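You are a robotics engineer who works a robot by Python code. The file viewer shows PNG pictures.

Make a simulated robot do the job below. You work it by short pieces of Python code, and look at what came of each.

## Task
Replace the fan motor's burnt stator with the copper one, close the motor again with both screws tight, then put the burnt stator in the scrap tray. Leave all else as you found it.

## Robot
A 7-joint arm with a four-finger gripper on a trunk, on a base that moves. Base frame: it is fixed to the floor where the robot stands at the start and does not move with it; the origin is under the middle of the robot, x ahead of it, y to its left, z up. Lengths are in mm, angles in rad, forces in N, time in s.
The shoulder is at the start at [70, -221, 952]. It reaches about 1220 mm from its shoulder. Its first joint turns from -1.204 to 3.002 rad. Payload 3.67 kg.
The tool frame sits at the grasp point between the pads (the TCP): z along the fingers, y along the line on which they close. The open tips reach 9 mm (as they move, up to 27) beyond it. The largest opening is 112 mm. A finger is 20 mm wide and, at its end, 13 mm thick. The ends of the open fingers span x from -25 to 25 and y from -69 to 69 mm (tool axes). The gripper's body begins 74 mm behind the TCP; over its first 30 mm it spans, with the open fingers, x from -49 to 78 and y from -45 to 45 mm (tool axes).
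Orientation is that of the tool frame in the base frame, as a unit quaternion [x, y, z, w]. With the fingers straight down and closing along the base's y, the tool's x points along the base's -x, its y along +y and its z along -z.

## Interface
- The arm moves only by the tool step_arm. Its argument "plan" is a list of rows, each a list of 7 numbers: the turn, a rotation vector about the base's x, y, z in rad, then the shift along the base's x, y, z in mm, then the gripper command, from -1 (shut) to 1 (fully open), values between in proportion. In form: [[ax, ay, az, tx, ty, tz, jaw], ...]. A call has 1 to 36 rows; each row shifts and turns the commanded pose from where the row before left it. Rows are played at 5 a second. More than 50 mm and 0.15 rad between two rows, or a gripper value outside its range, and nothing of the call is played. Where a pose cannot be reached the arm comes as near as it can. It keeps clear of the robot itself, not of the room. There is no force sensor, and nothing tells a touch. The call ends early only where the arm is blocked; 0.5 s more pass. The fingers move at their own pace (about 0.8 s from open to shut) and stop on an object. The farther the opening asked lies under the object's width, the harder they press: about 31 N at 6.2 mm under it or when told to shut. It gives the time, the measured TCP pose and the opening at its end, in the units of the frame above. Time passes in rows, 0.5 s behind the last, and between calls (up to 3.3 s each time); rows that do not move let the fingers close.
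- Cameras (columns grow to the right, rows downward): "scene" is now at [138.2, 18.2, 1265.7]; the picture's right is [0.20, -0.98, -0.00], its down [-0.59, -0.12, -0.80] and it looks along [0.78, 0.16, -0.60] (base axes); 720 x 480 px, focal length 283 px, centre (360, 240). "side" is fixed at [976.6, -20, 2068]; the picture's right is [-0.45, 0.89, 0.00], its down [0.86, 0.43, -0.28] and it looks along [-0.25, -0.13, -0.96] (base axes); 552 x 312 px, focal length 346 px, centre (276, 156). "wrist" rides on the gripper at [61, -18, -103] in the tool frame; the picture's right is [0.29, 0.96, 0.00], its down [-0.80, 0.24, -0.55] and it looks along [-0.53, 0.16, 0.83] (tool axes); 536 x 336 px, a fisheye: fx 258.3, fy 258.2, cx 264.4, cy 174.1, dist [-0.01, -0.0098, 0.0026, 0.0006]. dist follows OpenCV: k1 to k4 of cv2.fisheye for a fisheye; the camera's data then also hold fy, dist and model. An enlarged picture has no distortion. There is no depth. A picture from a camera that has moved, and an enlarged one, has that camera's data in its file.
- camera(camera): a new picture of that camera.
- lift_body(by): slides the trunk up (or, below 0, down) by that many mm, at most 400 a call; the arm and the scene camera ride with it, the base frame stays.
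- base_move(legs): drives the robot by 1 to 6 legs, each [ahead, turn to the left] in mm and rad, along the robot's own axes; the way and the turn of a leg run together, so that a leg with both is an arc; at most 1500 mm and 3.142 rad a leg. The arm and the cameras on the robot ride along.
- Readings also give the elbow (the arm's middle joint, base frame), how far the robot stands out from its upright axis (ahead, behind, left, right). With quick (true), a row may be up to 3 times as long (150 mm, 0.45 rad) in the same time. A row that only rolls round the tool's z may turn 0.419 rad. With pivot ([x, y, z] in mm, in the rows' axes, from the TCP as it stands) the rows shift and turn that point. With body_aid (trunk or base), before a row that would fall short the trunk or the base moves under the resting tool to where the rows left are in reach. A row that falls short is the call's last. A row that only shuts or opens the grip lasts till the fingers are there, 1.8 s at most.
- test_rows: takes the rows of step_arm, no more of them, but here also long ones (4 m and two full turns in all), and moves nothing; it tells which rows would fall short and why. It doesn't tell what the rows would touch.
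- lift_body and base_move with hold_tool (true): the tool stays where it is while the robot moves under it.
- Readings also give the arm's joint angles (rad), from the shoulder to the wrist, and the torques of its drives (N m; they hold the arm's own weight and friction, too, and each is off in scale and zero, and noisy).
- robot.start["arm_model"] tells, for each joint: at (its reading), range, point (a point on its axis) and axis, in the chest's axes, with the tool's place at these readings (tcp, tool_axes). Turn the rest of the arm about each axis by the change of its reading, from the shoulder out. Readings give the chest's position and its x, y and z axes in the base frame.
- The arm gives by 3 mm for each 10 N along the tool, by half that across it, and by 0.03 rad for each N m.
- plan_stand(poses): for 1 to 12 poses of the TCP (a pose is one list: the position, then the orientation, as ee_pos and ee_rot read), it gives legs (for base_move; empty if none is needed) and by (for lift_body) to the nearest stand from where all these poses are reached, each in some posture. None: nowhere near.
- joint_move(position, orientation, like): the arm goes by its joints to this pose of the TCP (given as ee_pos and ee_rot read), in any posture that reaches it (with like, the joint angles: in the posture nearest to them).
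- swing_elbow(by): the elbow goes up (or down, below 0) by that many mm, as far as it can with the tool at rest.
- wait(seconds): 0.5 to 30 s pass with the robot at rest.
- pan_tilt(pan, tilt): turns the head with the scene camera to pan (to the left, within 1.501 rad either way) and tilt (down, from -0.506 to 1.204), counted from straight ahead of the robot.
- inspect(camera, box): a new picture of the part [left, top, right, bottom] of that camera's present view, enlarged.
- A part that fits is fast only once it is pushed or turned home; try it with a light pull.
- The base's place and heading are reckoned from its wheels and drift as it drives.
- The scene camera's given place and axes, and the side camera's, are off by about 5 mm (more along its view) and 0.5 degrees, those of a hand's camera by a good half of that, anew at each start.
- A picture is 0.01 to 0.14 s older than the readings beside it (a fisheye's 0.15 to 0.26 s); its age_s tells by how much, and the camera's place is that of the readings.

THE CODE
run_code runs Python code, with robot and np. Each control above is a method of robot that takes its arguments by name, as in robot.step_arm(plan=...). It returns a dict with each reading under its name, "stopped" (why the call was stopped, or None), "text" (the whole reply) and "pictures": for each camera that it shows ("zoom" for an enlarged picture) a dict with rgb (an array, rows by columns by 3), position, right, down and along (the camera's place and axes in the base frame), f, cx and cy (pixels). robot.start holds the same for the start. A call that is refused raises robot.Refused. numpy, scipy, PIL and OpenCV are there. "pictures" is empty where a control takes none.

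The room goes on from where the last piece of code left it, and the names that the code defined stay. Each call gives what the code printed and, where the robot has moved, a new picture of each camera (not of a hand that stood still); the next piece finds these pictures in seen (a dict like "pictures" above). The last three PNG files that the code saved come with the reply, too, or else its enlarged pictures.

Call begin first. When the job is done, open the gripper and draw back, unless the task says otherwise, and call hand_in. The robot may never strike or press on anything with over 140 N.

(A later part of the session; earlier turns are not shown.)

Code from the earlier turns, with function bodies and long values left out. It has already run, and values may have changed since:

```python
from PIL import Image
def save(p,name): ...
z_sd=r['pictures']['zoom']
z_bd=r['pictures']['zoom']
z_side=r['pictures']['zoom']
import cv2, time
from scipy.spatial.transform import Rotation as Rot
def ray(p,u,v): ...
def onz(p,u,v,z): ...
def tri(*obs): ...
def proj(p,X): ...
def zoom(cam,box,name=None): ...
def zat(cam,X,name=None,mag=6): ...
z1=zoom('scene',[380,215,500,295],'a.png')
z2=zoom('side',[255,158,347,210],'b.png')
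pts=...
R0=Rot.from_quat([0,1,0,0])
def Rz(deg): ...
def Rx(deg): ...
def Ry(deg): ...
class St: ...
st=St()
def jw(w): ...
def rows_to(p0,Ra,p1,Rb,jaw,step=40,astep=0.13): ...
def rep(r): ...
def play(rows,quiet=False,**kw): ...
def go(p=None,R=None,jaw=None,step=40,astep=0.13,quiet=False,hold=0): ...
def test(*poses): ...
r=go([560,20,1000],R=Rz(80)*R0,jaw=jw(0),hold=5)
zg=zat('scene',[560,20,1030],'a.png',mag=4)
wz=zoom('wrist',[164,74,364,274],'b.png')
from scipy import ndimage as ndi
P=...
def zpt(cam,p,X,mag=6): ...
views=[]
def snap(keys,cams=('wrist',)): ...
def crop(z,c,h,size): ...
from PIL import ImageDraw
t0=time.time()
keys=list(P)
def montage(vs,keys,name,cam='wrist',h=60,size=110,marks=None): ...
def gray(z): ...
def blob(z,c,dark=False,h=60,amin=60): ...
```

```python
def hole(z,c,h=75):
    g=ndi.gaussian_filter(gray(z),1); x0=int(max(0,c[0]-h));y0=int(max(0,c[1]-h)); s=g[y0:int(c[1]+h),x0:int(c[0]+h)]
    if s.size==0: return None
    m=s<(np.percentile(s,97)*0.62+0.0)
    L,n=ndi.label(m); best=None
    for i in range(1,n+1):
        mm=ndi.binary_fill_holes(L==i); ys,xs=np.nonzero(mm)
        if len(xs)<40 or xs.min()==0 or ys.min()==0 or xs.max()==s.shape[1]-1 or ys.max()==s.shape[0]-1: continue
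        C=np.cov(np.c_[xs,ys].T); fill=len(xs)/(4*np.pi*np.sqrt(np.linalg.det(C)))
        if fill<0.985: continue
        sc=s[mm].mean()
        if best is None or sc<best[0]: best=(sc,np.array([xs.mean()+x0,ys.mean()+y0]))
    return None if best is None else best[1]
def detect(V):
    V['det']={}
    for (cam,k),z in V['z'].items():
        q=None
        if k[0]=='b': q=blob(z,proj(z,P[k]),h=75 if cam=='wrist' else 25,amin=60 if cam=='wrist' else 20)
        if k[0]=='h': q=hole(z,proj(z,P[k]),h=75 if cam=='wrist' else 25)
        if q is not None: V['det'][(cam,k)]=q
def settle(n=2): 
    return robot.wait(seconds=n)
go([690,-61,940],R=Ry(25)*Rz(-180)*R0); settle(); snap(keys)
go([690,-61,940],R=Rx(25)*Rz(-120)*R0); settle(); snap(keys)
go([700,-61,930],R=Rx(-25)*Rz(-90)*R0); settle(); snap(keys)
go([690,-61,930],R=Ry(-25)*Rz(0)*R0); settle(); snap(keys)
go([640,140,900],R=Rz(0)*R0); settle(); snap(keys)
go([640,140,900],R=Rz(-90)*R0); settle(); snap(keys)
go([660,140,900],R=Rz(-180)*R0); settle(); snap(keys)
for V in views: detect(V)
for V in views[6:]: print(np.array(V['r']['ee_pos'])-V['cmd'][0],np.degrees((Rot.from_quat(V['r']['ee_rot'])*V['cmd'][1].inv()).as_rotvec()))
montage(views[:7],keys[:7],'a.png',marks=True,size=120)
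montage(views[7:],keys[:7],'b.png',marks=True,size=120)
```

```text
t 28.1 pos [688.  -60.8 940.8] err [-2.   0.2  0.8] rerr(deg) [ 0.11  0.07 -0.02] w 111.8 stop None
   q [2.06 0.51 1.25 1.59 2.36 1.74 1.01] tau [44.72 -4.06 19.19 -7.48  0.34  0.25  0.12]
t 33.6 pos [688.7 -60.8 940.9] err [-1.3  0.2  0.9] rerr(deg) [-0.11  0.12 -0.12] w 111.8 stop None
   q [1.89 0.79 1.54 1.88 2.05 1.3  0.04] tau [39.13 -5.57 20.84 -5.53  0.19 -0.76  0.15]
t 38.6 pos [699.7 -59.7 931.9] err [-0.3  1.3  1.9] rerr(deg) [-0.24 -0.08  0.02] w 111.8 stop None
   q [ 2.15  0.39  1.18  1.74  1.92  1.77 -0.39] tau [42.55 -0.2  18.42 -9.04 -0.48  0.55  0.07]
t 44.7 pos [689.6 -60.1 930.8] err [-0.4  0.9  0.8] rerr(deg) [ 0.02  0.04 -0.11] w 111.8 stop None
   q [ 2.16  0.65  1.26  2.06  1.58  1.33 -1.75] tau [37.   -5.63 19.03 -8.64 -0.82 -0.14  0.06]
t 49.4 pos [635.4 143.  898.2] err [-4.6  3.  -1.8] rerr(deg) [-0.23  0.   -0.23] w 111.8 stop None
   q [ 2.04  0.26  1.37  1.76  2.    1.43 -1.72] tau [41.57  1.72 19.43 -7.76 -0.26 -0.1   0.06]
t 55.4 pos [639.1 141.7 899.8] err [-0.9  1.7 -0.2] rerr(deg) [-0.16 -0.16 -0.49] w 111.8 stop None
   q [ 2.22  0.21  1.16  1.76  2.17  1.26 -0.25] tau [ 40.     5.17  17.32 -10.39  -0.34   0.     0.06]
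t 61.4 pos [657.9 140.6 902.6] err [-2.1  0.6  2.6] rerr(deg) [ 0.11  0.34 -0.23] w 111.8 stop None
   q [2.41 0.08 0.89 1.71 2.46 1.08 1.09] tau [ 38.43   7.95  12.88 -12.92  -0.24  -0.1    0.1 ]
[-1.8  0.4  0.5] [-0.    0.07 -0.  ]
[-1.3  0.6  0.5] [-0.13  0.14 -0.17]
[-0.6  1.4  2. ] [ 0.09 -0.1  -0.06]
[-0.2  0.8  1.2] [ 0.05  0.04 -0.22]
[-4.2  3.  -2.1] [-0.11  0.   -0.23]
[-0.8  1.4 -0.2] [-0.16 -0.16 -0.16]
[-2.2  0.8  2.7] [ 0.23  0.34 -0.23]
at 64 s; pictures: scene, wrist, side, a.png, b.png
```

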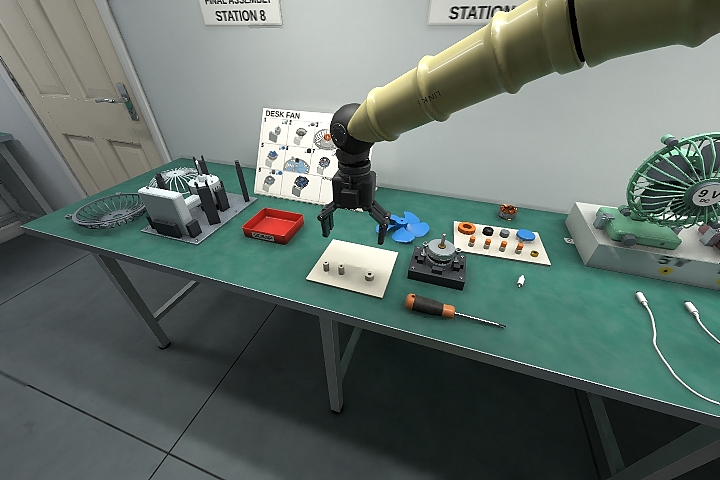

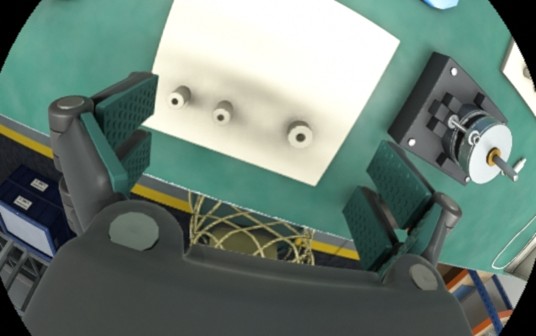

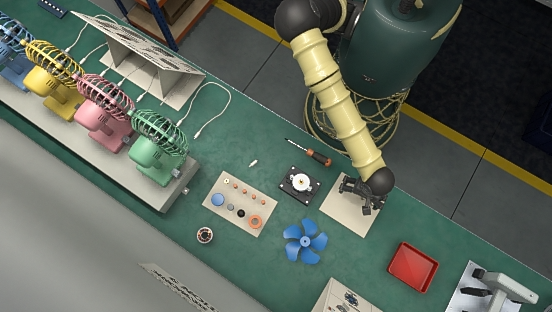

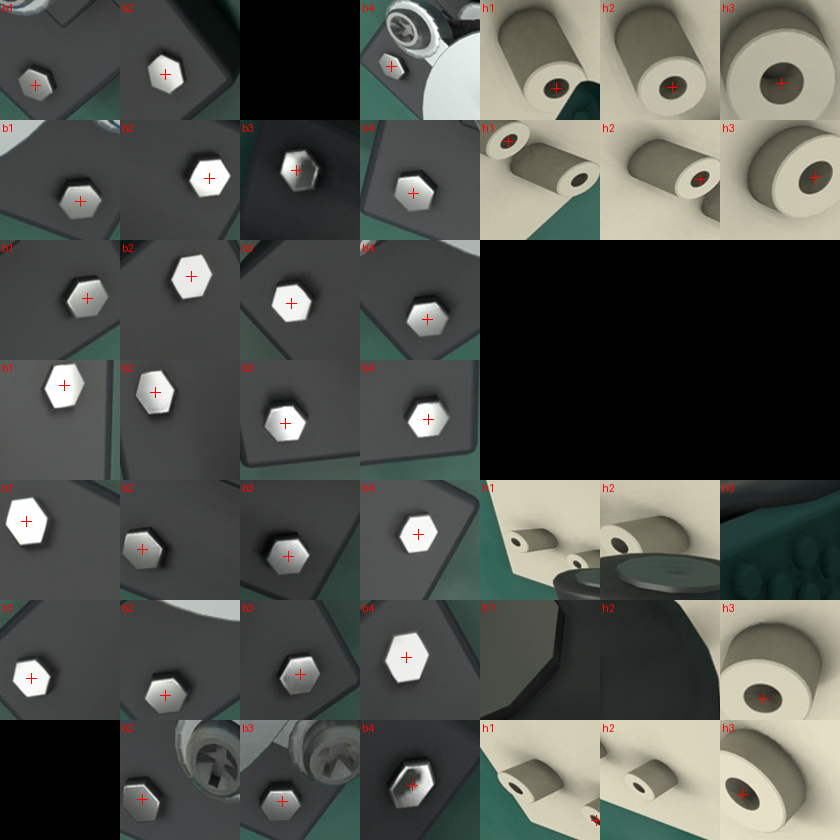

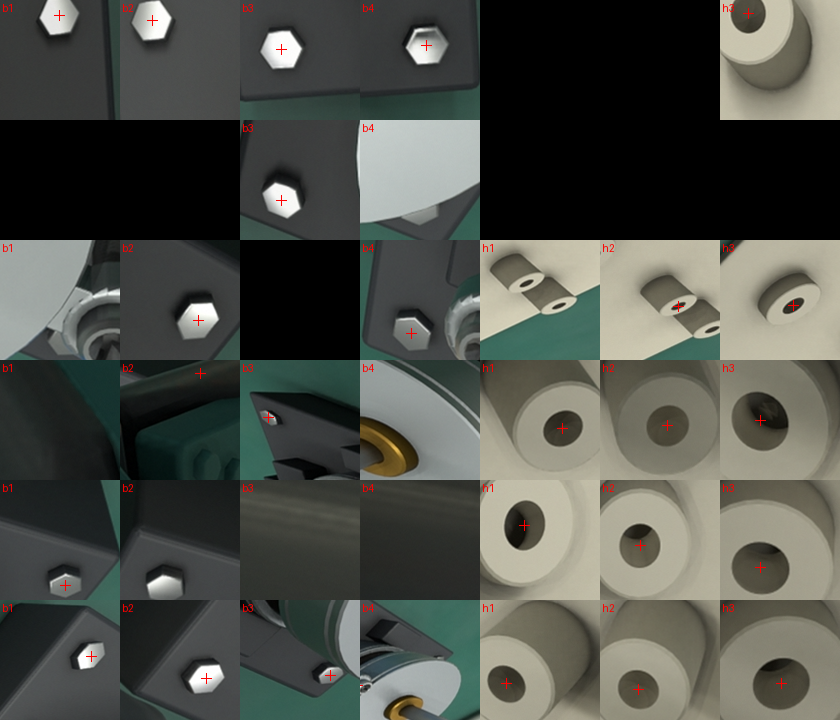

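```python
from scipy.optimize import least_squares
for i,k in [(1,'h1'),(1,'b3'),(6,'h1'),(10,'b2'),(10,'b3'),(12,'b3'),(11,'b1'),(12,'b1')]: views[i]['det'].pop(('wrist',k),None)
def camR(p):
    M=np.c_[p['right'],p['down'],p['along']]; U,_,Vt=np.linalg.svd(M); return U@Vt
def corr(p,x,d=None):
    M=camR(p); q=dict(p); pos=np.array(p['position'])+M@x[3:6]; M2=M@Rot.from_rotvec(x[:3]).as_matrix()
    if d is not None:
        M2=Rot.from_rotvec(d[:3]).as_matrix()@M2; pos=pos+d[3:6]
    q['position']=pos;q['right'],q['down'],q['along']=M2.T; return q
kk=keys[:7]
def BA(sp=0.5,sr=0.001):
    def f(x):
        res=[]
        for i,V in enumerate(views):
            d=x[27+6*i:33+6*i]
            for (cam,k),q in V['det'].items():
                z=V['z'][(cam,k)]; j=kk.index(k)
                res+=list((proj(corr(z,x[:6],d),x[6+3*j:9+3*j])-q)/(0.8*max(1,z['f']/1500)))
            res+=list(d[:3]/sr)+list(d[3:]/sp)
        res+=list(x[:3]/0.006)+list(x[3:6]/4)
        return np.array(res)
    x0=np.r_[np.zeros(6),np.concatenate([P[k] for k in kk]),np.zeros(6*len(views))]
    s=least_squares(f,x0,loss='soft_l1',x_scale=np.r_[[1e-3]*3,[1]*24,([1e-3]*3+[1]*3)*len(views)]); return s
s=BA(); x=s.x
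print('cost',s.cost,len(s.fun)); print('mount',np.degrees(x[:3]),x[3:6])
cov=np.linalg.inv(s.jac.T@s.jac); print('sd',np.degrees(np.sqrt(np.diag(cov)[:3])),np.sqrt(np.diag(cov)[3:9]))
for j,k in enumerate(kk): print(k,x[6+3*j:9+3*j])
for i,V in enumerate(views): d=x[27+6*i:33+6*i]; print(i,len(V['det']),np.degrees(d[:3]),d[3:])
B=x[6:18].reshape(4,3); print([np.linalg.norm(B[i]-B[(i+1)%4]) for i in range(4)],B.mean(0))
```

```text
cost 147.49085397587518 190
mount [0.33 0.21 0.11] [-0.04  3.45  2.35]
sd [0.08 0.09 0.1 ] [0.36 0.69 0.82 0.3  0.25 1.04]
b1 [747.02  -7.9  812.92]
b2 [667.57   1.   812.72]
b3 [ 655.44 -108.47  812.72]
b4 [ 734.82 -117.29  812.9 ]
h1 [640.41 210.57 812.08]
h2 [635.99 170.72 812.12]
h3 [633.2  100.5  802.03]
0 6 [-0.01  0.04  0.03] [-1.57 -0.32 -0.17]
1 5 [-0.01 -0.02  0.03] [ 1.33 -0.09 -0.22]
2 4 [ 0.01  0.02 -0.04] [-0.6   0.2   0.04]
3 4 [-0.02  0.01 -0.  ] [-0.15 -0.41  0.25]
4 4 [ 0.01 -0.01  0.02] [ 0.13  0.01 -0.18]
5 5 [ 0.03 -0.02 -0.03] [0.47 0.28 0.28]
6 4 [-0.04  0.02 -0.01] [-0.61 -0.1   0.06]
7 5 [-0.01  0.01 -0.02] [-0.01 -0.45  0.26]
8 1 [ 0.02  0.01 -0.01] [-0.28  0.26 -0.15]
9 4 [ 0.01 -0.01 -0.01] [ 0.21  0.28 -0.14]
10 3 [-0.01 -0.01  0.01] [ 0.2  -0.06 -0.04]
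11 3 [ 0.03 -0.02 -0.01] [ 0.7   0.97 -0.04]
12 5 [-0.01  0.    0.08] [-0.08 -0.21  0.09]
[np.float64(79.94571804266305), np.float64(110.14538257263162), np.float64(79.86406938400954), np.float64(110.06865917181212)] [701.21 -58.16 812.82]
at 64 s; pictures: none, as the robot has not moved
```

```python
def resid(x):
    for i,V in enumerate(views):
        d=x[27+6*i:33+6*i]
        print(i,' '.join('%s(%.1f,%.1f)f%d'%(k,*(proj(corr(V['z'][(cam,k)],x[:6],d),x[6+3*kk.index(k):9+3*kk.index(k)])-q),V['z'][(cam,k)]['f']) for (cam,k),q in V['det'].items()))
resid(x)
for V in views:
    r=V['r'];p=V['wrist'];Rr=Rot.from_quat(r['ee_rot'])
    print(Rr.inv().apply(p['position']-np.array(r['ee_pos'])), np.array(r['ee_pos']), r['chest position'], r['robot x, y, heading'])
```

```text
0 b1(-0.0,-0.1)f1182 b2(-0.3,-0.1)f1194 b4(0.3,0.2)f654 h1(0.1,-0.0)f1328 h2(0.2,0.1)f1372 h3(-0.0,-0.3)f1383
1 b1(0.0,-0.3)f1484 b2(-0.4,0.2)f1239 b4(0.2,0.4)f1292 h2(0.1,-0.2)f677 h3(0.0,-0.1)f851
2 b1(0.0,0.2)f1248 b2(0.2,-0.1)f1077 b3(0.1,-0.3)f1280 b4(-0.4,0.1)f1497
3 b1(0.1,-0.1)f1033 b2(0.0,0.0)f1064 b3(-0.0,0.2)f1474 b4(-0.1,0.0)f1394
4 b1(-0.1,-0.1)f1072 b2(0.1,0.5)f1245 b3(-0.0,-0.7)f1434 b4(0.1,0.1)f1073
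5 b1(-0.1,0.2)f1158 b2(-0.2,-0.2)f1460 b3(0.1,-0.1)f1186 b4(0.2,0.0)f1108 h3(-0.4,0.1)f1399
6 b2(-0.2,0.5)f1037 b3(-0.2,0.7)f1176 b4(0.0,-0.4)f871 h3(0.8,-2.1)f753
7 b1(0.1,0.2)f1230 b2(0.1,-0.1)f1340 b3(0.4,0.2)f1489 b4(-0.5,0.2)f1375 h3(-0.1,-0.3)f1003
8 b3(-0.1,-0.1)f1171
9 b2(0.1,0.0)f916 b4(0.1,-0.0)f1095 h2(-0.3,0.1)f271 h3(-0.0,0.0)f296
10 h1(-0.2,-0.1)f1330 h2(0.3,-0.1)f1383 h3(-0.1,0.3)f1232
11 h1(0.3,-0.1)f1075 h2(0.0,0.3)f1216 h3(-0.1,-0.3)f1466
12 b2(-0.5,-0.3)f992 b4(79.7,-23.6)f253 h1(0.0,0.2)f1205 h2(0.1,-0.2)f1374 h3(0.1,0.5)f1440
[  60.4   -19.   -104.16] [637.6  41.7 961.1] [0.8, -1.2, 950.7] [0.3, -0.7, 0.002]
[  63.5   -17.68 -103.97] [687.9 -57.  940.7] [0.8, -1.2, 950.8] [0.3, -0.7, 0.002]
[  61.04  -18.77 -102.25] [689.6 -59.6 941.5] [-1.2, -0.9, 952.3] [0.3, -0.7, 0.002]
[  61.67  -18.54 -103.22] [688.5 -60.6 940.2] [-1.2, -0.8, 951.8] [0.3, -0.7, 0.002]
[  59.57  -17.83 -103.61] [689.4 -60.  939.5] [-1.2, -0.8, 952.1] [0.3, -0.7, 0.002]
[  60.56  -17.61 -102.98] [689.  -60.6 940.6] [0.1, 0.7, 952.8] [0.3, -0.7, 0.002]
[  61.14  -18.4  -104.12] [688.2 -60.6 940.5] [0.1, 1.2, 952.1] [0.3, -0.7, 0.002]
[  60.44  -17.83 -103.03] [688.7 -60.4 940.5] [0.1, 1.1, 952.3] [0.3, -0.7, 0.002]
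[  60.68  -17.69 -101.97] [699.4 -59.6 932. ] [0.7, -0.4, 953.0] [0.3, -0.7, 0.002]
[  62.25  -18.13 -103.78] [689.8 -60.2 931.2] [-0.6, -0.8, 951.5] [0.3, -0.7, 0.002]
[  61.53  -18.15 -102.96] [635.8 143.  897.9] [-0.6, -0.6, 951.8] [0.3, -0.7, 0.002]
[  60.85  -19.68 -104.23] [639.2 141.4 899.8] [-0.6, -0.6, 951.8] [0.3, -0.7, 0.002]
[  61.71  -19.76 -102.09] [657.8 140.8 902.7] [0.0, -0.3, 951.7] [0.3, -0.7, 0.002]
at 64 s; pictures: none, as the robot has not moved
```

```python
views[12]['det'].pop(('wrist','b4')); views[6]['det'].pop(('wrist','h3'))
s=BA(0.6,0.001); x=s.x; MW=x[:6].copy()
print('cost',s.cost,'mount',np.degrees(x[:3]),x[3:6])
for j,k in enumerate(kk): P[k]=x[6+3*j:9+3*j].copy(); print(k,P[k])
for i,V in enumerate(views): V['d']=x[27+6*i:33+6*i].copy()
def cz(V,k): return corr(V['z'][('wrist',k)],MW,V['d'])
# scene / side calibration
def fitcam(obs,sr=0.009,sp=6):
    def f(x): return np.concatenate([(proj(corr(z,x),P[k])-np.array(q))/0.7 for z,k,q in obs]+[x[:3]/sr,x[3:]/sp])
    s=least_squares(f,np.zeros(6),x_scale=[1e-3]*3+[1]*3); return s.x,s.fun
ob=[(z1,k,pts[k][0]) for k in ['b1','b2','b3','b4']]+[(z_bd,'h1',(186,224)),(z_bd,'h2',(277,245)),(z_bd,'h3',(448,293))]
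MS,f=fitcam(ob); print(np.degrees(MS[:3]),MS[3:],f)
ob=[(z2,k,(pts[k][1][0]/2,pts[k][1][1]/2)) for k in ['b1','b2','b3','b4']]+[(z_side,'h1',(412,228)),(z_side,'h2',(382,209)),(z_side,'h3',(327,181))]
MD,f=fitcam(ob); print(np.degrees(MD[:3]),MD[3:],f)
for k in ['scrL','scrR','shaft']:
    a,b=pts[k]; X,e=tri((corr(z1,MS),*a),(corr(z2,MD),b[0]/2,b[1]/2)); P[k]=X; print(k,X,e)
for k,a,b in [('c1',(67,324),(450,215)),('c2',(525,436),(314,131)),('c3',(619,166),(242,246))]:
    print(k,*tri((corr(z_bd,MS),*a),(corr(z_side,MD),*b)))
for k,a,b in [('tip',(665,340),(135,27)),('hole',(110,157),(269,100)),('neck',(360,260),(205,66))]:
    print(k,*tri((corr(z_sd,MS),*a),(corr(z_side,MD),*b)))
# overlay of circles on screw heads
def circ(c,r,n=40): return [np.array(c)+r*np.array([np.cos(a),np.sin(a),0]) for a in np.linspace(0,2*np.pi,n)]
def overlay(z,curves,c=None,h=60,size=360,col='red'):
    if c is None: H,W=z['rgb'].shape[:2]; im=Image.fromarray(np.asarray(z['rgb']).astype('uint8')); T=lambda q:tuple(q)
    else: im=crop(z,c,h,size); T=lambda q:tuple((np.array(q)-c)*size/(2*h)+size/2-0.5)
    d=ImageDraw.Draw(im)
    for cu in curves: d.line([T(proj(z,X)) for X in cu],fill=col)
    return im
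def grid(ims,nc,name):
    w,h=ims[0].size; M=Image.new('RGB',(w*nc,h*((len(ims)+nc-1)//nc)))
    for i,im in enumerate(ims): M.paste(im,(i%nc*w,i//nc*h))
    M.save(name)
ims=[]
for k in ['scrL','scrR']:
    for i in [1,2,3,4,5,7,8,9]:
        if ('wrist',k) in views[i]['z']:
            z=cz(views[i],k); ims.append(overlay(z,[circ(P[k],4)],proj(z,P[k]),60,280))
grid(ims,4,'a.png')
```

```text
cost 13.702519701433157 mount [0.33 0.18 0.04] [0.19 3.38 2.35]
b1 [747.05  -7.81 812.8 ]
b2 [667.54   1.04 812.62]
b3 [ 655.54 -108.51  812.68]
b4 [ 734.95 -117.25  812.86]
h1 [640.26 210.6  811.78]
h2 [635.87 170.71 811.88]
h3 [633.13 100.48 801.86]
[ 0.49 -0.19 -0.38] [-0.84 -4.58  4.75] [ 0.6   0.14  0.62  0.35 -0.64 -0.41 -0.15 -0.26 -0.63 -0.1   0.6  -0.39 -0.33  0.65  0.94 -0.37 -0.73 -0.14 -0.76  0.79]
[ 0.09  0.04 -0.24] [-0.65 -2.12 -2.96] [-0.02  0.06 -0.1  -0.44 -0.4   0.4   0.21 -0.4   0.45 -0.46  0.44 -0.04 -0.33  1.19  0.16  0.07 -0.47 -0.11 -0.35 -0.49]
scrL [705.48 -20.32 863.12] [0.13 0.13]
scrR [696.8  -95.86 862.79] [0.32 0.32]
shaft [700.9  -58.08 894.79] [0.3 0.3]
c1 [599.08 249.24 786.68] [0.36 0.36]
c2 [578.57  61.63 787.69] [0.9 0.9]
c3 [745.79  43.25 787.73] [0.08 0.08]
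tip [ 556.69 -193.77  785.75] [0.88 0.88]
hole [575.25  -4.09 811.46] [0.9 0.9]
neck [564.85 -93.17 791.17] [1.29 1.29]
at 64 s; pictures: a.png
```

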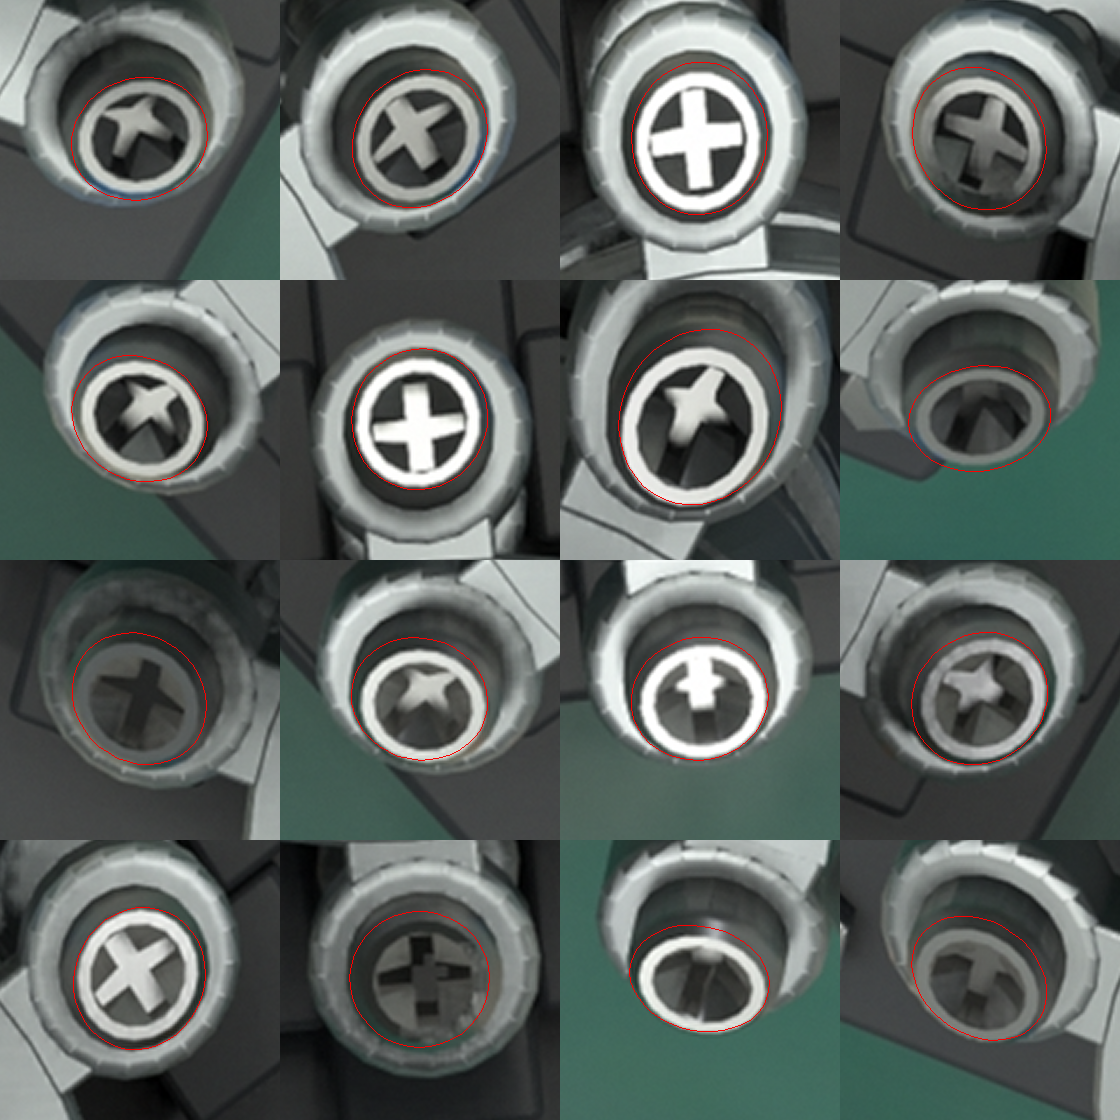

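```python
def projN(p,X):
    d=np.asarray(X,float)-p['position']; x=d@p['right'];y=d@p['down'];z=d@p['along']
    if p.get('model')=='fisheye':
        r=np.hypot(x,y);th=np.arctan2(r,z);k=p['dist'];td=th*(1+k[0]*th**2+k[1]*th**4+k[2]*th**6+k[3]*th**8)
        return p['cx']+p['f']*td*x/r,p['cy']+p['fy']*td*y/r
    return p['cx']+p['f']*x/z,p['cy']+p['f']*y/z
def ortho(z,c,h,size=280,e1=(0,-1,0),e2=(-1,0,0),gridmm=None,gain=1,circles=()):
    # right = e1 (default -y), down = e2 (default -x)
    t=(np.arange(size)+.5)/size*2*h-h; A,Bb=np.meshgrid(t,t)
    X=np.array(c,float)+A[...,None]*np.array(e1,float)+Bb[...,None]*np.array(e2,float)
    u,v=projN(z,X); im=cv2.remap(np.asarray(z['rgb']).astype('uint8'),u.astype('float32'),v.astype('float32'),cv2.INTER_CUBIC)
    if gain!=1: im=(255*(im/255.)**(1/gain)).astype('uint8')
    im=Image.fromarray(im); d=ImageDraw.Draw(im); s=size/(2*h); m=size/2-.5
    if gridmm:
        for k in np.arange(-int(h/gridmm),int(h/gridmm)+1):
            for j in np.arange(-int(h/gridmm),int(h/gridmm)+1):
                x=m+k*gridmm*s;y=m+j*gridmm*s; l=6 if (k==0 and j==0) else 2
                d.line([x-l,y,x+l,y],fill='red'); d.line([x,y-l,x,y+l],fill='red')
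    for r in circles: d.ellipse([m-r*s,m-r*s,m+r*s,m+r*s],outline='cyan')
    return im
ims=[]
for k in ['scrL','scrR']:
    for i in [1,2,3,4,5,7,8,9]:
        c=P[k].copy(); c[2]=864.2
        ims.append(ortho(cz(views[i],k),c,7,gridmm=2,circles=[3.7]))
grid(ims,4,'a.png')
```

```text
at 64 s; pictures: a.png
```

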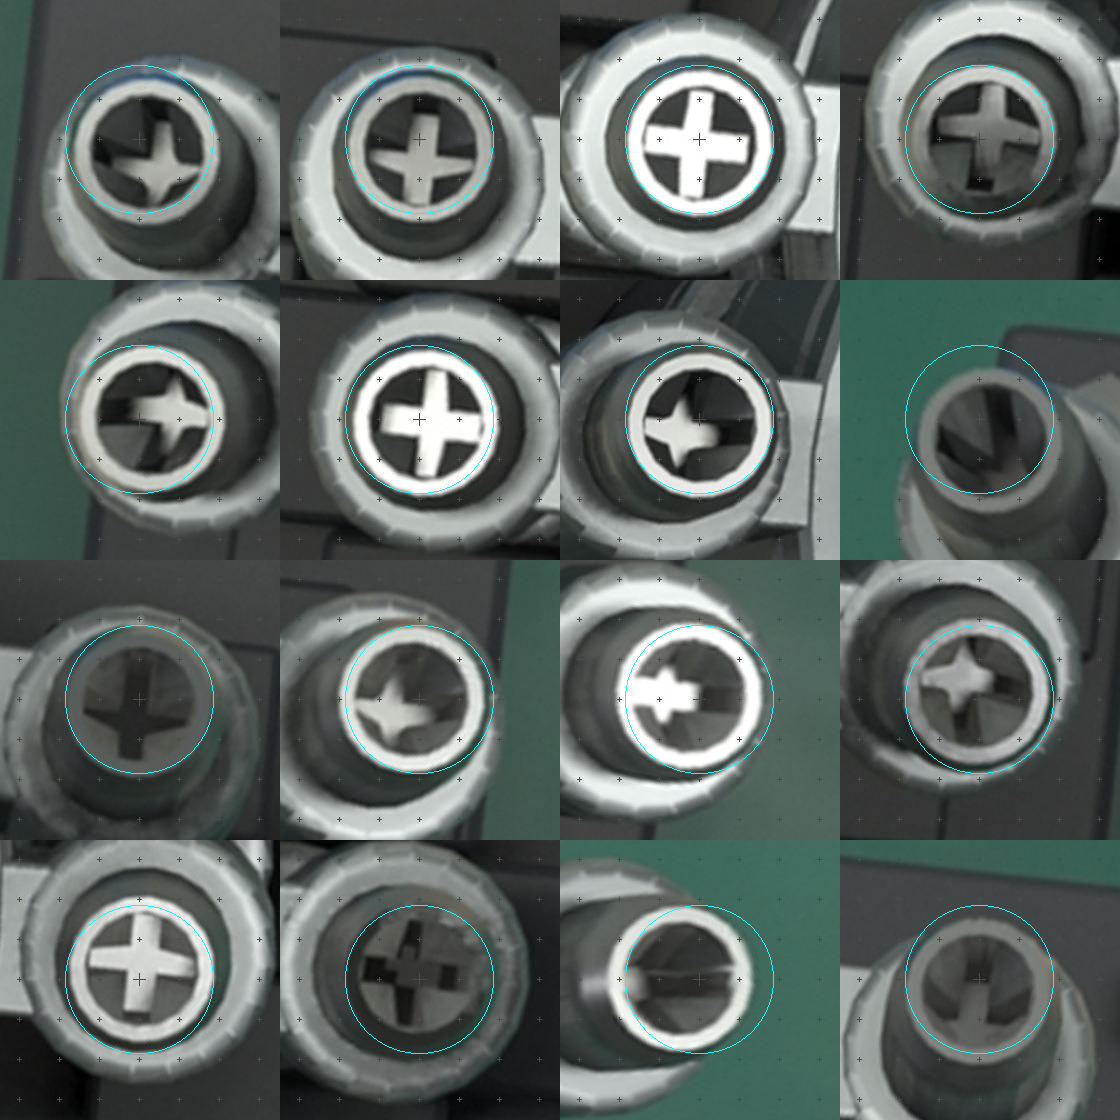

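```python
P['scrL']=np.array([705.3,-20.4,863.4]); P['scrR']=np.array([696.9,-95.9,863.4]); MC=np.array([701.1,-58.15])
def W(p): return corr(p,MW)
def wz(X,mag=6):
    p=robot.camera(camera='wrist')['pictures']['wrist']; z=zpt('wrist',p,X,mag); return None if z is None else W(z)
def sz(X,mag=6):
    p=robot.camera(camera='scene')['pictures']['scene']; z=zpt('scene',corr(p,MS),X,mag); return None if z is None else corr(z,MS)
def dz(X,mag=6):
    p=robot.camera(camera='side')['pictures']['side']; z=zpt('side',corr(p,MD),X,mag); return None if z is None else corr(z,MD)
go([600,0,940],R=Rz(-100)*R0,quiet=True)
go([610,-90,900],R=Rz(-6)*R0); settle(1)
sdA=wz([566,-85,795],1.8); save(sdA,'a.png'); sdAt=wz([556.7,-190,786],6); save(sdAt,'b.png')
ortho(sdA,[566,-90,797],120,size=1080,gridmm=10).crop((0,380,1080,700)).save('c.png')
```

```text
t 70.1 pos [608.1 -88.3 897.5] err [-1.9  1.7 -2.5] rerr(deg) [-0.12 -0.11 -0.07] w 111.8 stop None
   q [ 2.13  0.71  1.27  2.06  1.98  1.45 -1.78] tau [35.94 -7.44 18.77 -7.56 -0.27  0.    0.15]
at 71 s; pictures: scene, wrist, side, a.png, b.png, c.png
```

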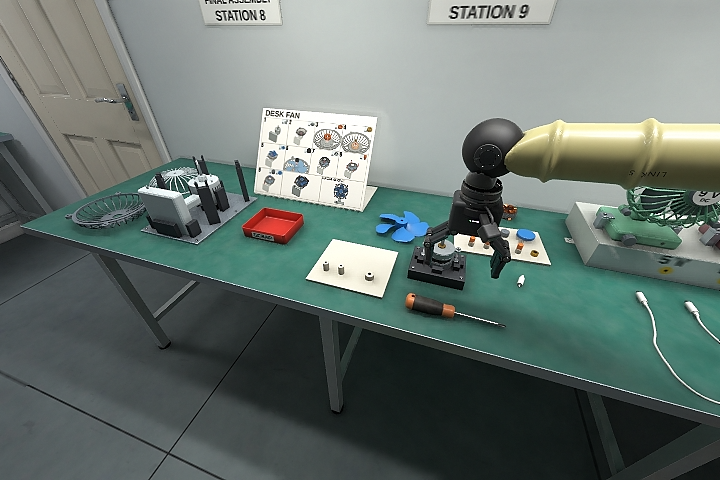

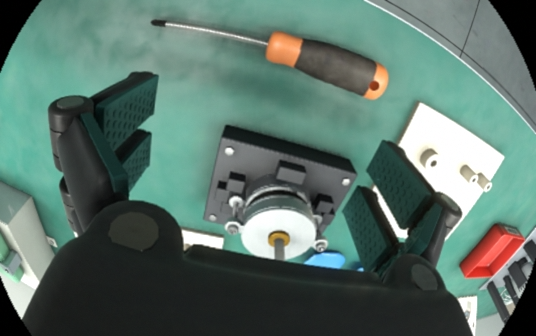

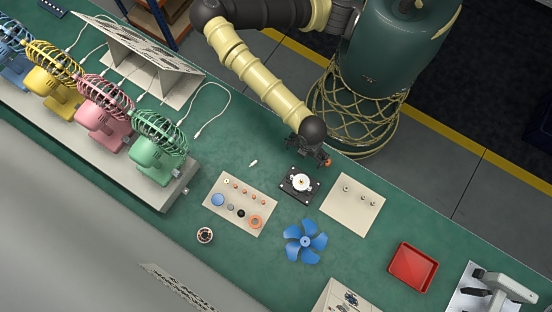

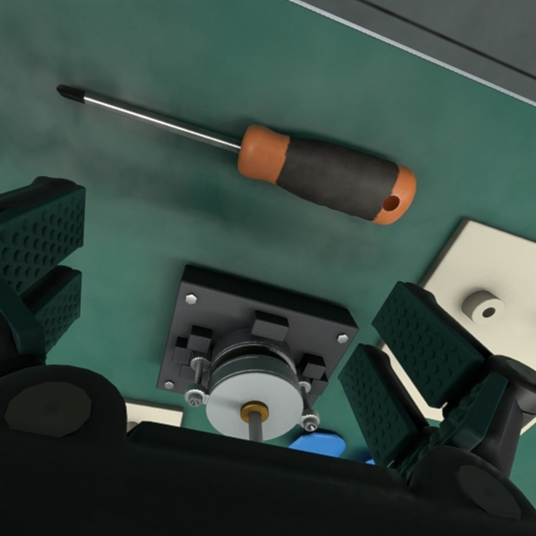

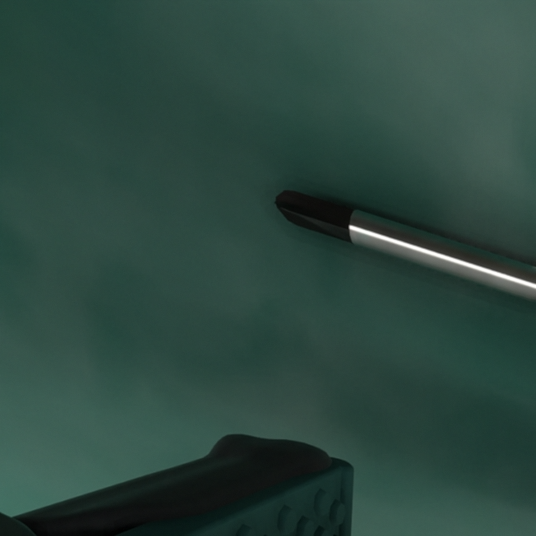

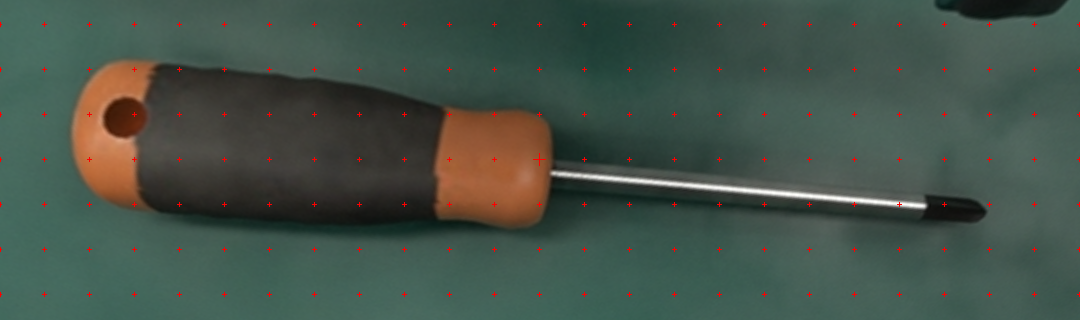

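```python
Ms=[];ps=[]
for V in views:
    r=V['r'];p=V['wrist'];Rr=Rot.from_quat(r['ee_rot'])
    ps.append(Rr.inv().apply(p['position']-np.array(r['ee_pos']))); Ms.append((Rr.inv()*Rot.from_matrix(camR(p))).as_quat())
Rc0=Rot.from_quat(Ms).mean(); pc0=np.mean(ps,0)
print(pc0,Rc0.as_matrix().T, np.degrees((Rot.from_quat(Ms)*Rc0.inv()).as_rotvec()).std(0))
Rct=Rc0*Rot.from_rotvec(MW[:3]); pct=pc0+Rc0.apply(MW[3:6]); print('true cam in tool',pct)
def T(z):  # the picture with the camera given in the tool frame
    q=dict(z); q['position']=pct.copy(); q['right'],q['down'],q['along']=Rct.as_matrix().T; return q
sc=corr(robot.camera(camera='scene')['pictures']['scene'],MS)
za=sz([550,300,782],4); save(za,'a.png'); zb=sz([510,-100,782],4); save(zb,'b.png')
Rh=Rz(-6.5)*Ry(-86)*Rz(180)*R0
test(([560,310,950],Rz(-186.5)*R0),([500,315,850],Rh),([500,315,800],Rh),([535,311,798],Rh))
```

```text
[  61.18  -18.39 -103.26] [[ 0.29  0.96  0.  ]
 [-0.8   0.24 -0.55]
 [-0.53  0.16  0.83]] [0.08 0.11 0.07]
true cam in tool [  57.3   -17.02 -103.17]
would fall short: row 1, 2, 3, 4 (row 1: joint 6, 7 at its end (1 is at the shoulder); short by 194.0 mm and 1.501 rad; another posture of the arm reaches the last pose; with body_aid the robot looks for a place from which the rows are in reach)
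at 71 s; pictures: scene, wrist, side, a.png, b.png
```

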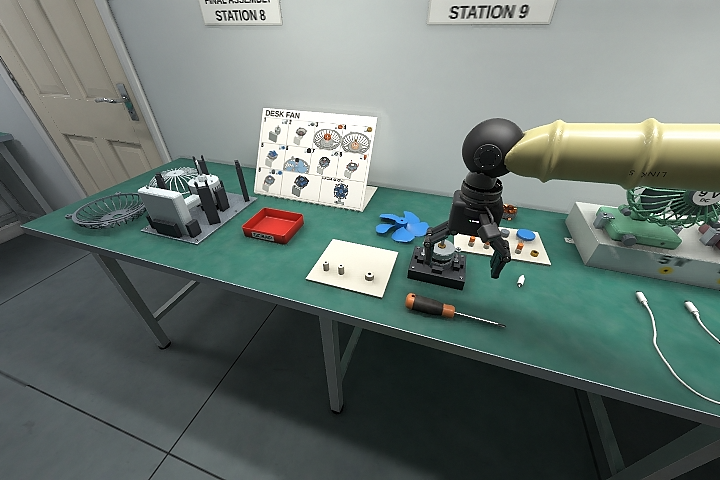

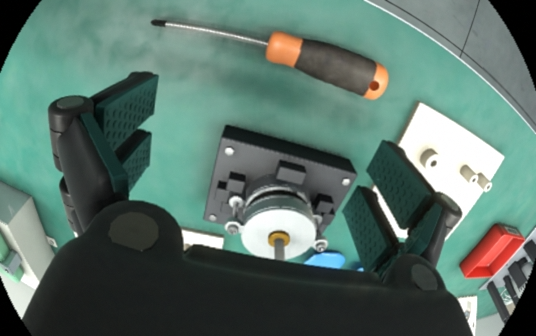

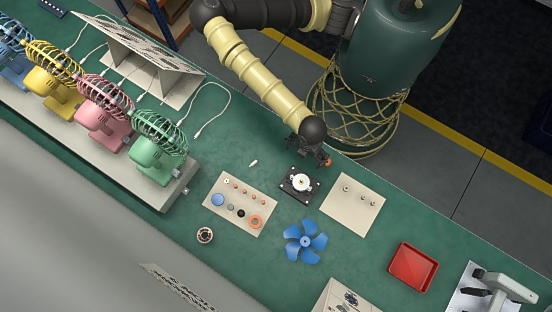

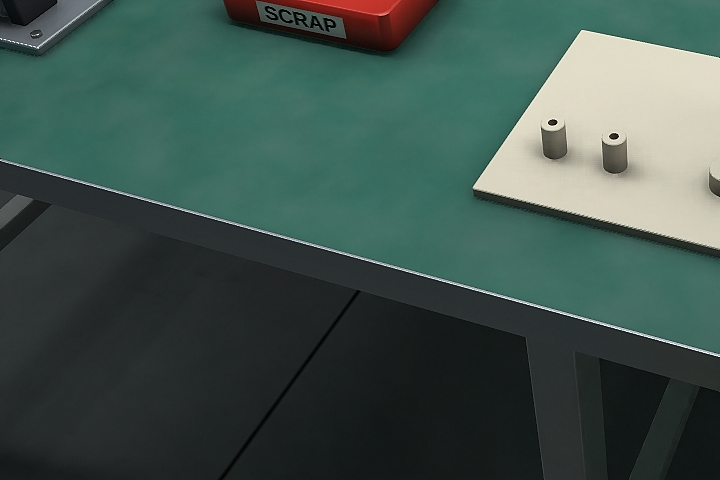

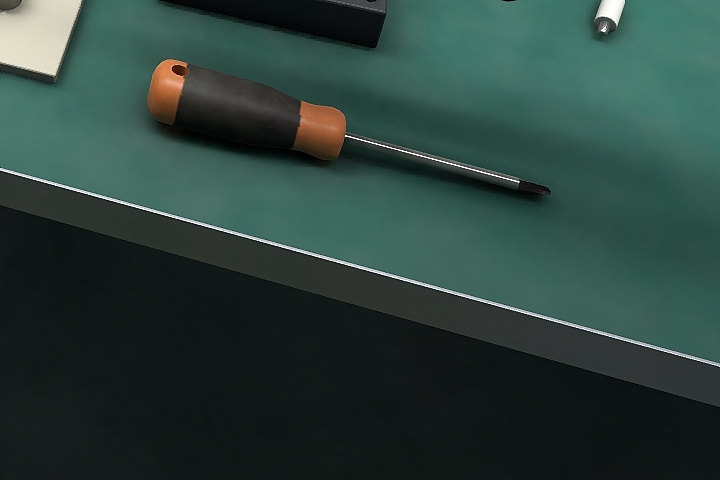

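```python
ZT=781.5
print(onz(za,0,159,ZT),onz(za,719,355,ZT),onz(zb,0,168,ZT),onz(zb,719,364,ZT))
print('tray',onz(za,232,22,ZT),onz(za,390,52,ZT),'board',onz(za,474,197,ZT))
test(([580,100,950],Rz(-100)*R0),([560,310,950],Rz(-186.5)*R0),([500,315,850],Rh),([500,315,800],Rh),([535,311,798],Rh))
AM=robot.start['arm_model']
def FK(q,chest=(0,-0.7,951.6)):
    R=np.eye(3);t=np.zeros(3);pts=[]
    for i in range(7):
        a=np.array(AM['axis'][i],float);a/=np.linalg.norm(a);p=np.array(AM['point'][i],float)
        pts.append(R@p+t+chest)
        Ri=Rot.from_rotvec(a*(q[i]-AM['at'][i])).as_matrix()
        t=R@(p-Ri@p)+t;R=R@Ri
    return R@np.array(AM['tcp'])+t+chest, Rot.from_matrix(R@np.array(AM['tool_axes']).T),np.array(pts)
lo,hi=np.array(AM['range']).T
def IK(p,R,q0,chest=(0,-0.7,951.6)):
    def f(q):
        pp,RR,_=FK(q,chest); return np.r_[(pp-p)/100,(RR*R.inv()).as_rotvec()*3,0.003*(q-q0)]
    s=least_squares(f,np.clip(q0,lo+.01,hi-.01),bounds=(lo,hi)); return s.x,np.linalg.norm(s.fun[:6])
print(FK(st.last['joint angles'])[0])
for dzz in (0,150,300):
  for q0 in ([2.4,0.1,0.9,1.7,2.4,1.1,1.1],[1.5,0.1,1.5,2,1,1.5,0],[2.0,0.3,1.5,2,2.8,1.9,1]):
    q,e=IK(np.array([535,311,798.]),Rh,np.array(q0),(0,0,951.6+dzz)); print(dzz,q,round(e,3),FK(q,(0,0,951.6+dzz))[2][3])
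```

```text
[566.09 549.9  781.5 ] [515.12  82.57 781.5 ] [515.21  80.36 781.5 ] [ 478.85 -252.59  781.5 ]
tray [729.96 485.71 781.5 ] [720.95 358.24 781.5 ] board [597.51 248.72 781.5 ]
would fall short: row 3, 4, 5 (row 3: the arm would meet the robot's body; short by 35.0 mm and 0.436 rad; another posture of the arm reaches the last pose; with body_aid the robot looks for a place from which the rows are in reach)
[608.5  -88.77 899.25]
0 [ 2.01 -0.4   1.1   1.96  0.78  2.01  2.47] 0.098 [ 498.74   11.68 1134.56]
0 [ 0.8  -0.2   1.71  1.94 -0.83  2.01  1.06] 0.0 [435.42 -82.14 607.21]
0 [ 2.01 -0.4   1.1   1.96  0.78  2.01  2.47] 0.098 [ 498.74   11.68 1134.56]
150 [ 1.7  -0.4   0.93  1.85  0.54  2.01  2.46] 0.327 [ 536.05    8.79 1138.77]
150 [ 0.81 -0.12  1.49  1.82 -0.75  2.01  1.39] 0.0 [ 438.49 -124.53  746.13]
150 [ 1.7  -0.4   0.93  1.85  0.54  2.01  2.46] 0.327 [ 536.05    8.79 1138.77]
300 [ 1.35 -0.4   0.79  1.62  0.28  2.01  2.42] 0.275 [ 522.      5.67 1126.41]
300 [ 0.85 -0.13  1.24  1.6  -0.58  2.01  1.77] 0.0 [ 447.1  -117.42  907.34]
300 [ 1.35 -0.4   0.79  1.62  0.28  2.01  2.42] 0.275 [ 522.      5.67 1126.41]
at 71 s; pictures: scene, wrist, side
```

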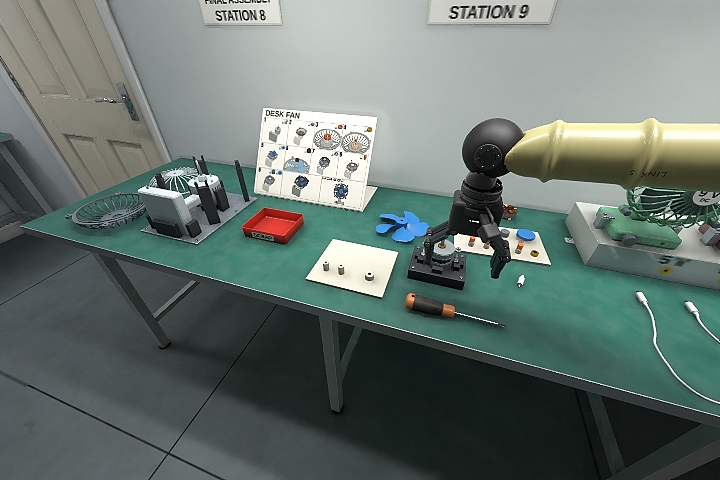

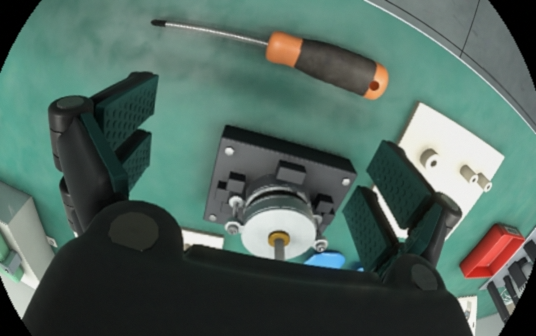

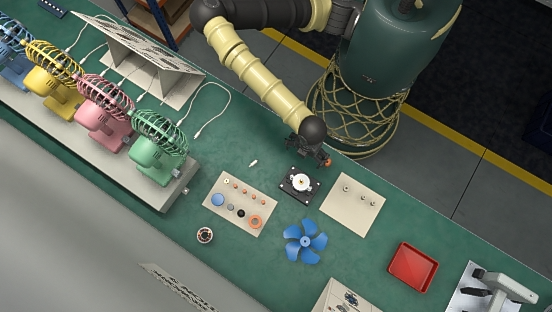

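```python
ims=[]
for k in ['h1','h2','h3']:
    for i in [0,10,11,12]:
        ims.append(ortho(cz(views[i],k),P[k],12,gridmm=2,gain=1.8))
grid(ims,4,'a.png')
for i in [0,10,11,12]: print(cz(views[i],'h3')['position'])
g=Image.fromarray(sdAt['rgb']).crop((260,170,380,260)).resize((840,630),Image.BICUBIC); g=Image.fromarray((255*(np.array(g)/255.)**0.5).astype('uint8')); g.save('b.png')
```

```text
[ 596.14   -1.88 1065.09]
[ 578.23  126.52 1000.65]
[ 621.31  199.67 1003.61]
[ 716.15  158.25 1004.42]
at 71 s; pictures: a.png, b.png
```

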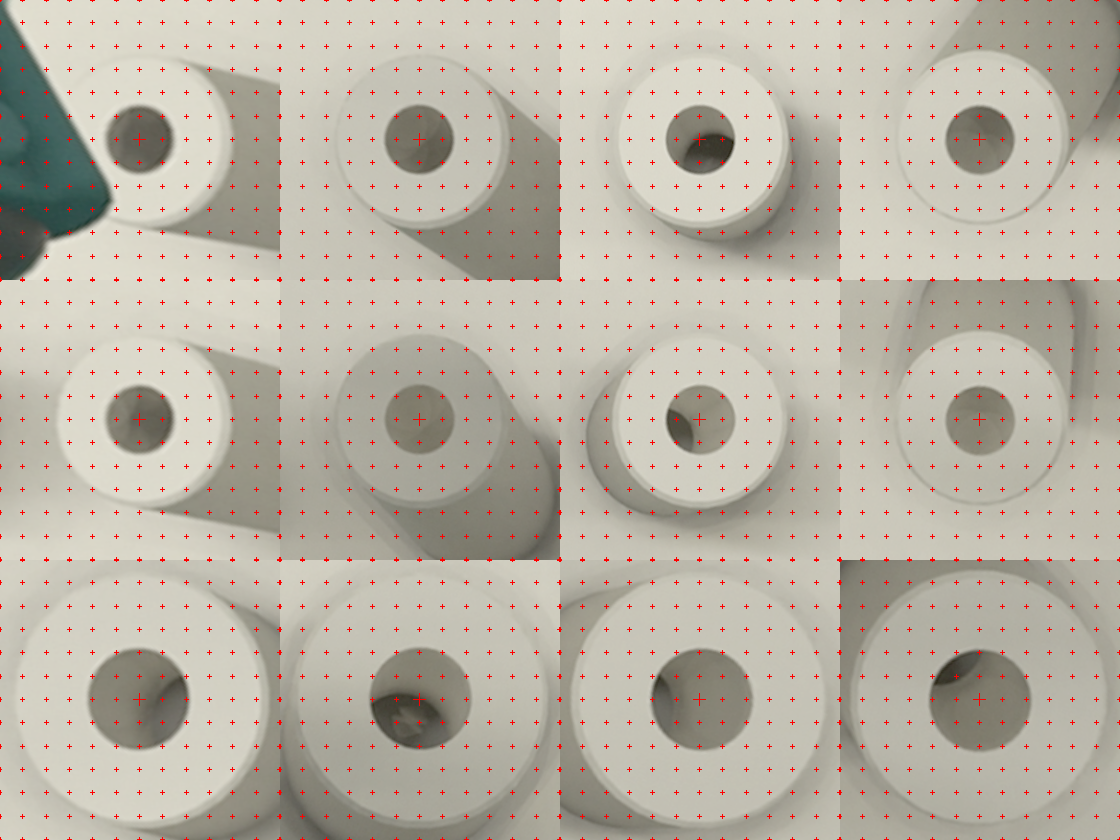

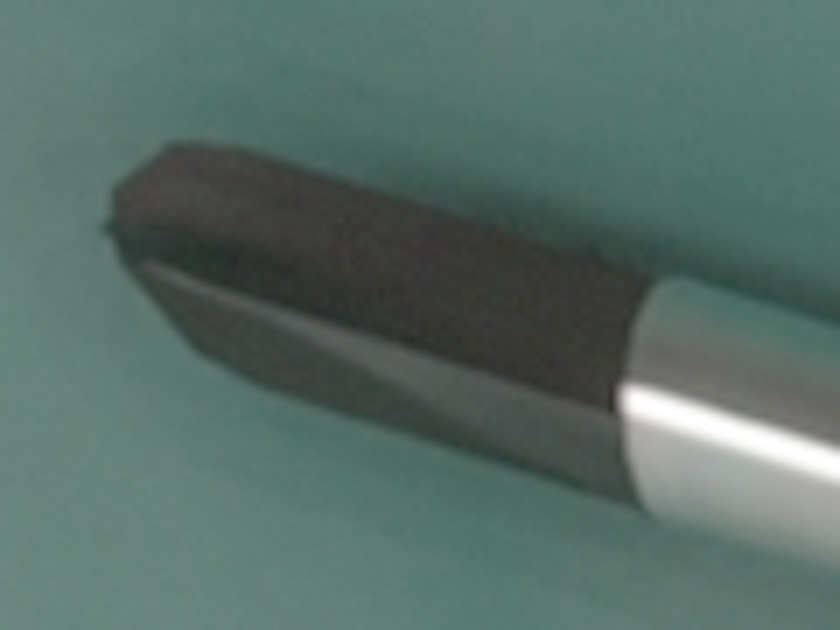

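```python
for n,(u,v) in dict(bottle=(521,281),plug1=(640,297),cab=(655,345),cab2=(680,380),plug2=(690,305),boardR=(550,264),stator=(507,213)).items(): print(n,onz(sc,u,v,ZT+3))
def edge_x(y): return 515.2+(y-81)*0.1090
for yy in (-170,-250,-320):
  for dzz in (0,150,300):
    for q0 in ([1.0,1.2,1.5,2.3,1,1.5,0],[2.0,1.0,1.3,2.3,1,1.7,1]):
        q,e=IK(np.array([edge_x(yy)-30,yy,798.]),Rh,np.array(q0),(0,0,951.6+dzz)); print(yy,dzz,q,round(e,3),FK(q,(0,0,951.6+dzz))[2][3])
test(([580,-200,950],Rz(-100)*R0),([560,-250,950],Rz(-186.5)*R0),([500,-250,950],Rz(-6.5)*Ry(-45)*Rz(180)*R0),([430,-250,880],Rh),([420,-250,800],Rh),([455,-254,798],Rh))
```

```text
bottle [ 704.02 -256.38  784.5 ]
plug1 [ 706.67 -507.5   784.5 ]
cab [ 573.3  -466.33  784.5 ]
cab2 [ 504.38 -467.19  784.5 ]
plug2 [ 703.43 -601.85  784.5 ]
boardR [ 786.36 -344.24  784.5 ]
stator [1034.15 -286.33  784.5 ]
-170 0 [ 0.89  0.75  1.46  2.51 -0.93  2.01  1.44] 1.286 [ 381.07 -549.06  691.89]
-170 0 [ 0.89  0.75  1.46  2.51 -0.93  2.01  1.44] 1.286 [ 381.07 -549.06  691.9 ]
-170 150 [ 0.74  0.91  1.33  2.51 -1.    1.84  1.64] 0.318 [ 296.86 -610.13  838.86]
-170 150 [ 0.86  0.89  1.2   2.51 -0.97  1.91  1.69] 0.318 [ 330.48 -602.53  859.76]
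-170 300 [ 0.6   0.89  1.31  2.3  -1.06  1.74  1.81] 0.0 [ 260.56 -604.76  954.38]
-170 300 [ 0.99  0.75  0.86  2.3  -0.89  2.01  2.  ] 0.0 [ 388.99 -556.76 1012.12]
-250 0 [ 0.87  1.14  1.38  2.51 -1.04  1.68  1.76] 1.477 [ 256.51 -678.73  785.17]
-250 0 [ 0.9   1.14  1.35  2.51 -1.04  1.69  1.77] 1.477 [ 260.7  -678.27  788.68]
-250 150 [ 0.65  1.16  1.38  2.51 -1.07  1.65  1.8 ] 0.428 [ 211.2  -683.24  905.59]
-250 150 [ 0.72  1.15  1.31  2.51 -1.06  1.68  1.82] 0.428 [ 223.49 -681.98  911.99]
-250 300 [ 0.6   1.07  1.28  2.32 -1.09  1.66  1.94] 0.0 [ 220.   -661.52 1016.15]
-250 300 [ 1.14  0.85  0.63  2.32 -0.89  2.    2.17] 0.0 [ 385.19 -597.37 1075.85]
-320 0 [ 0.82  1.53  1.43  2.51 -1.13  1.31  2.09] 1.408 [ 107.22 -739.65  909.7 ]
-320 0 [ 0.84  1.53  1.41  2.51 -1.13  1.31  2.09] 1.408 [ 107.53 -739.65  909.94]
-320 150 [ 0.62  1.38  1.4   2.51 -1.1   1.5   1.98] 0.389 [ 143.82 -724.61  987.47]
-320 150 [ 0.68  1.37  1.33  2.51 -1.1   1.51  1.98] 0.389 [ 149.58 -724.36  990.27]
-320 300 [ 0.63  1.22  1.24  2.32 -1.12  1.58  2.07] 0.0 [ 183.87 -698.   1073.96]
-320 300 [ 1.19  1.02  0.57  2.32 -0.98  1.87  2.24] 0.0 [ 324.9  -655.21 1115.73]
would fall short: row 3, 4, 5, 6 (row 3: joint 4 at its end (1 is at the shoulder); short by 20.0 mm and 0.227 rad; the last pose is in reach with the trunk moved by 250.0 mm; with body_aid the robot looks for a place from which the rows are in reach)
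at 71 s; pictures: scene, wrist, side
```

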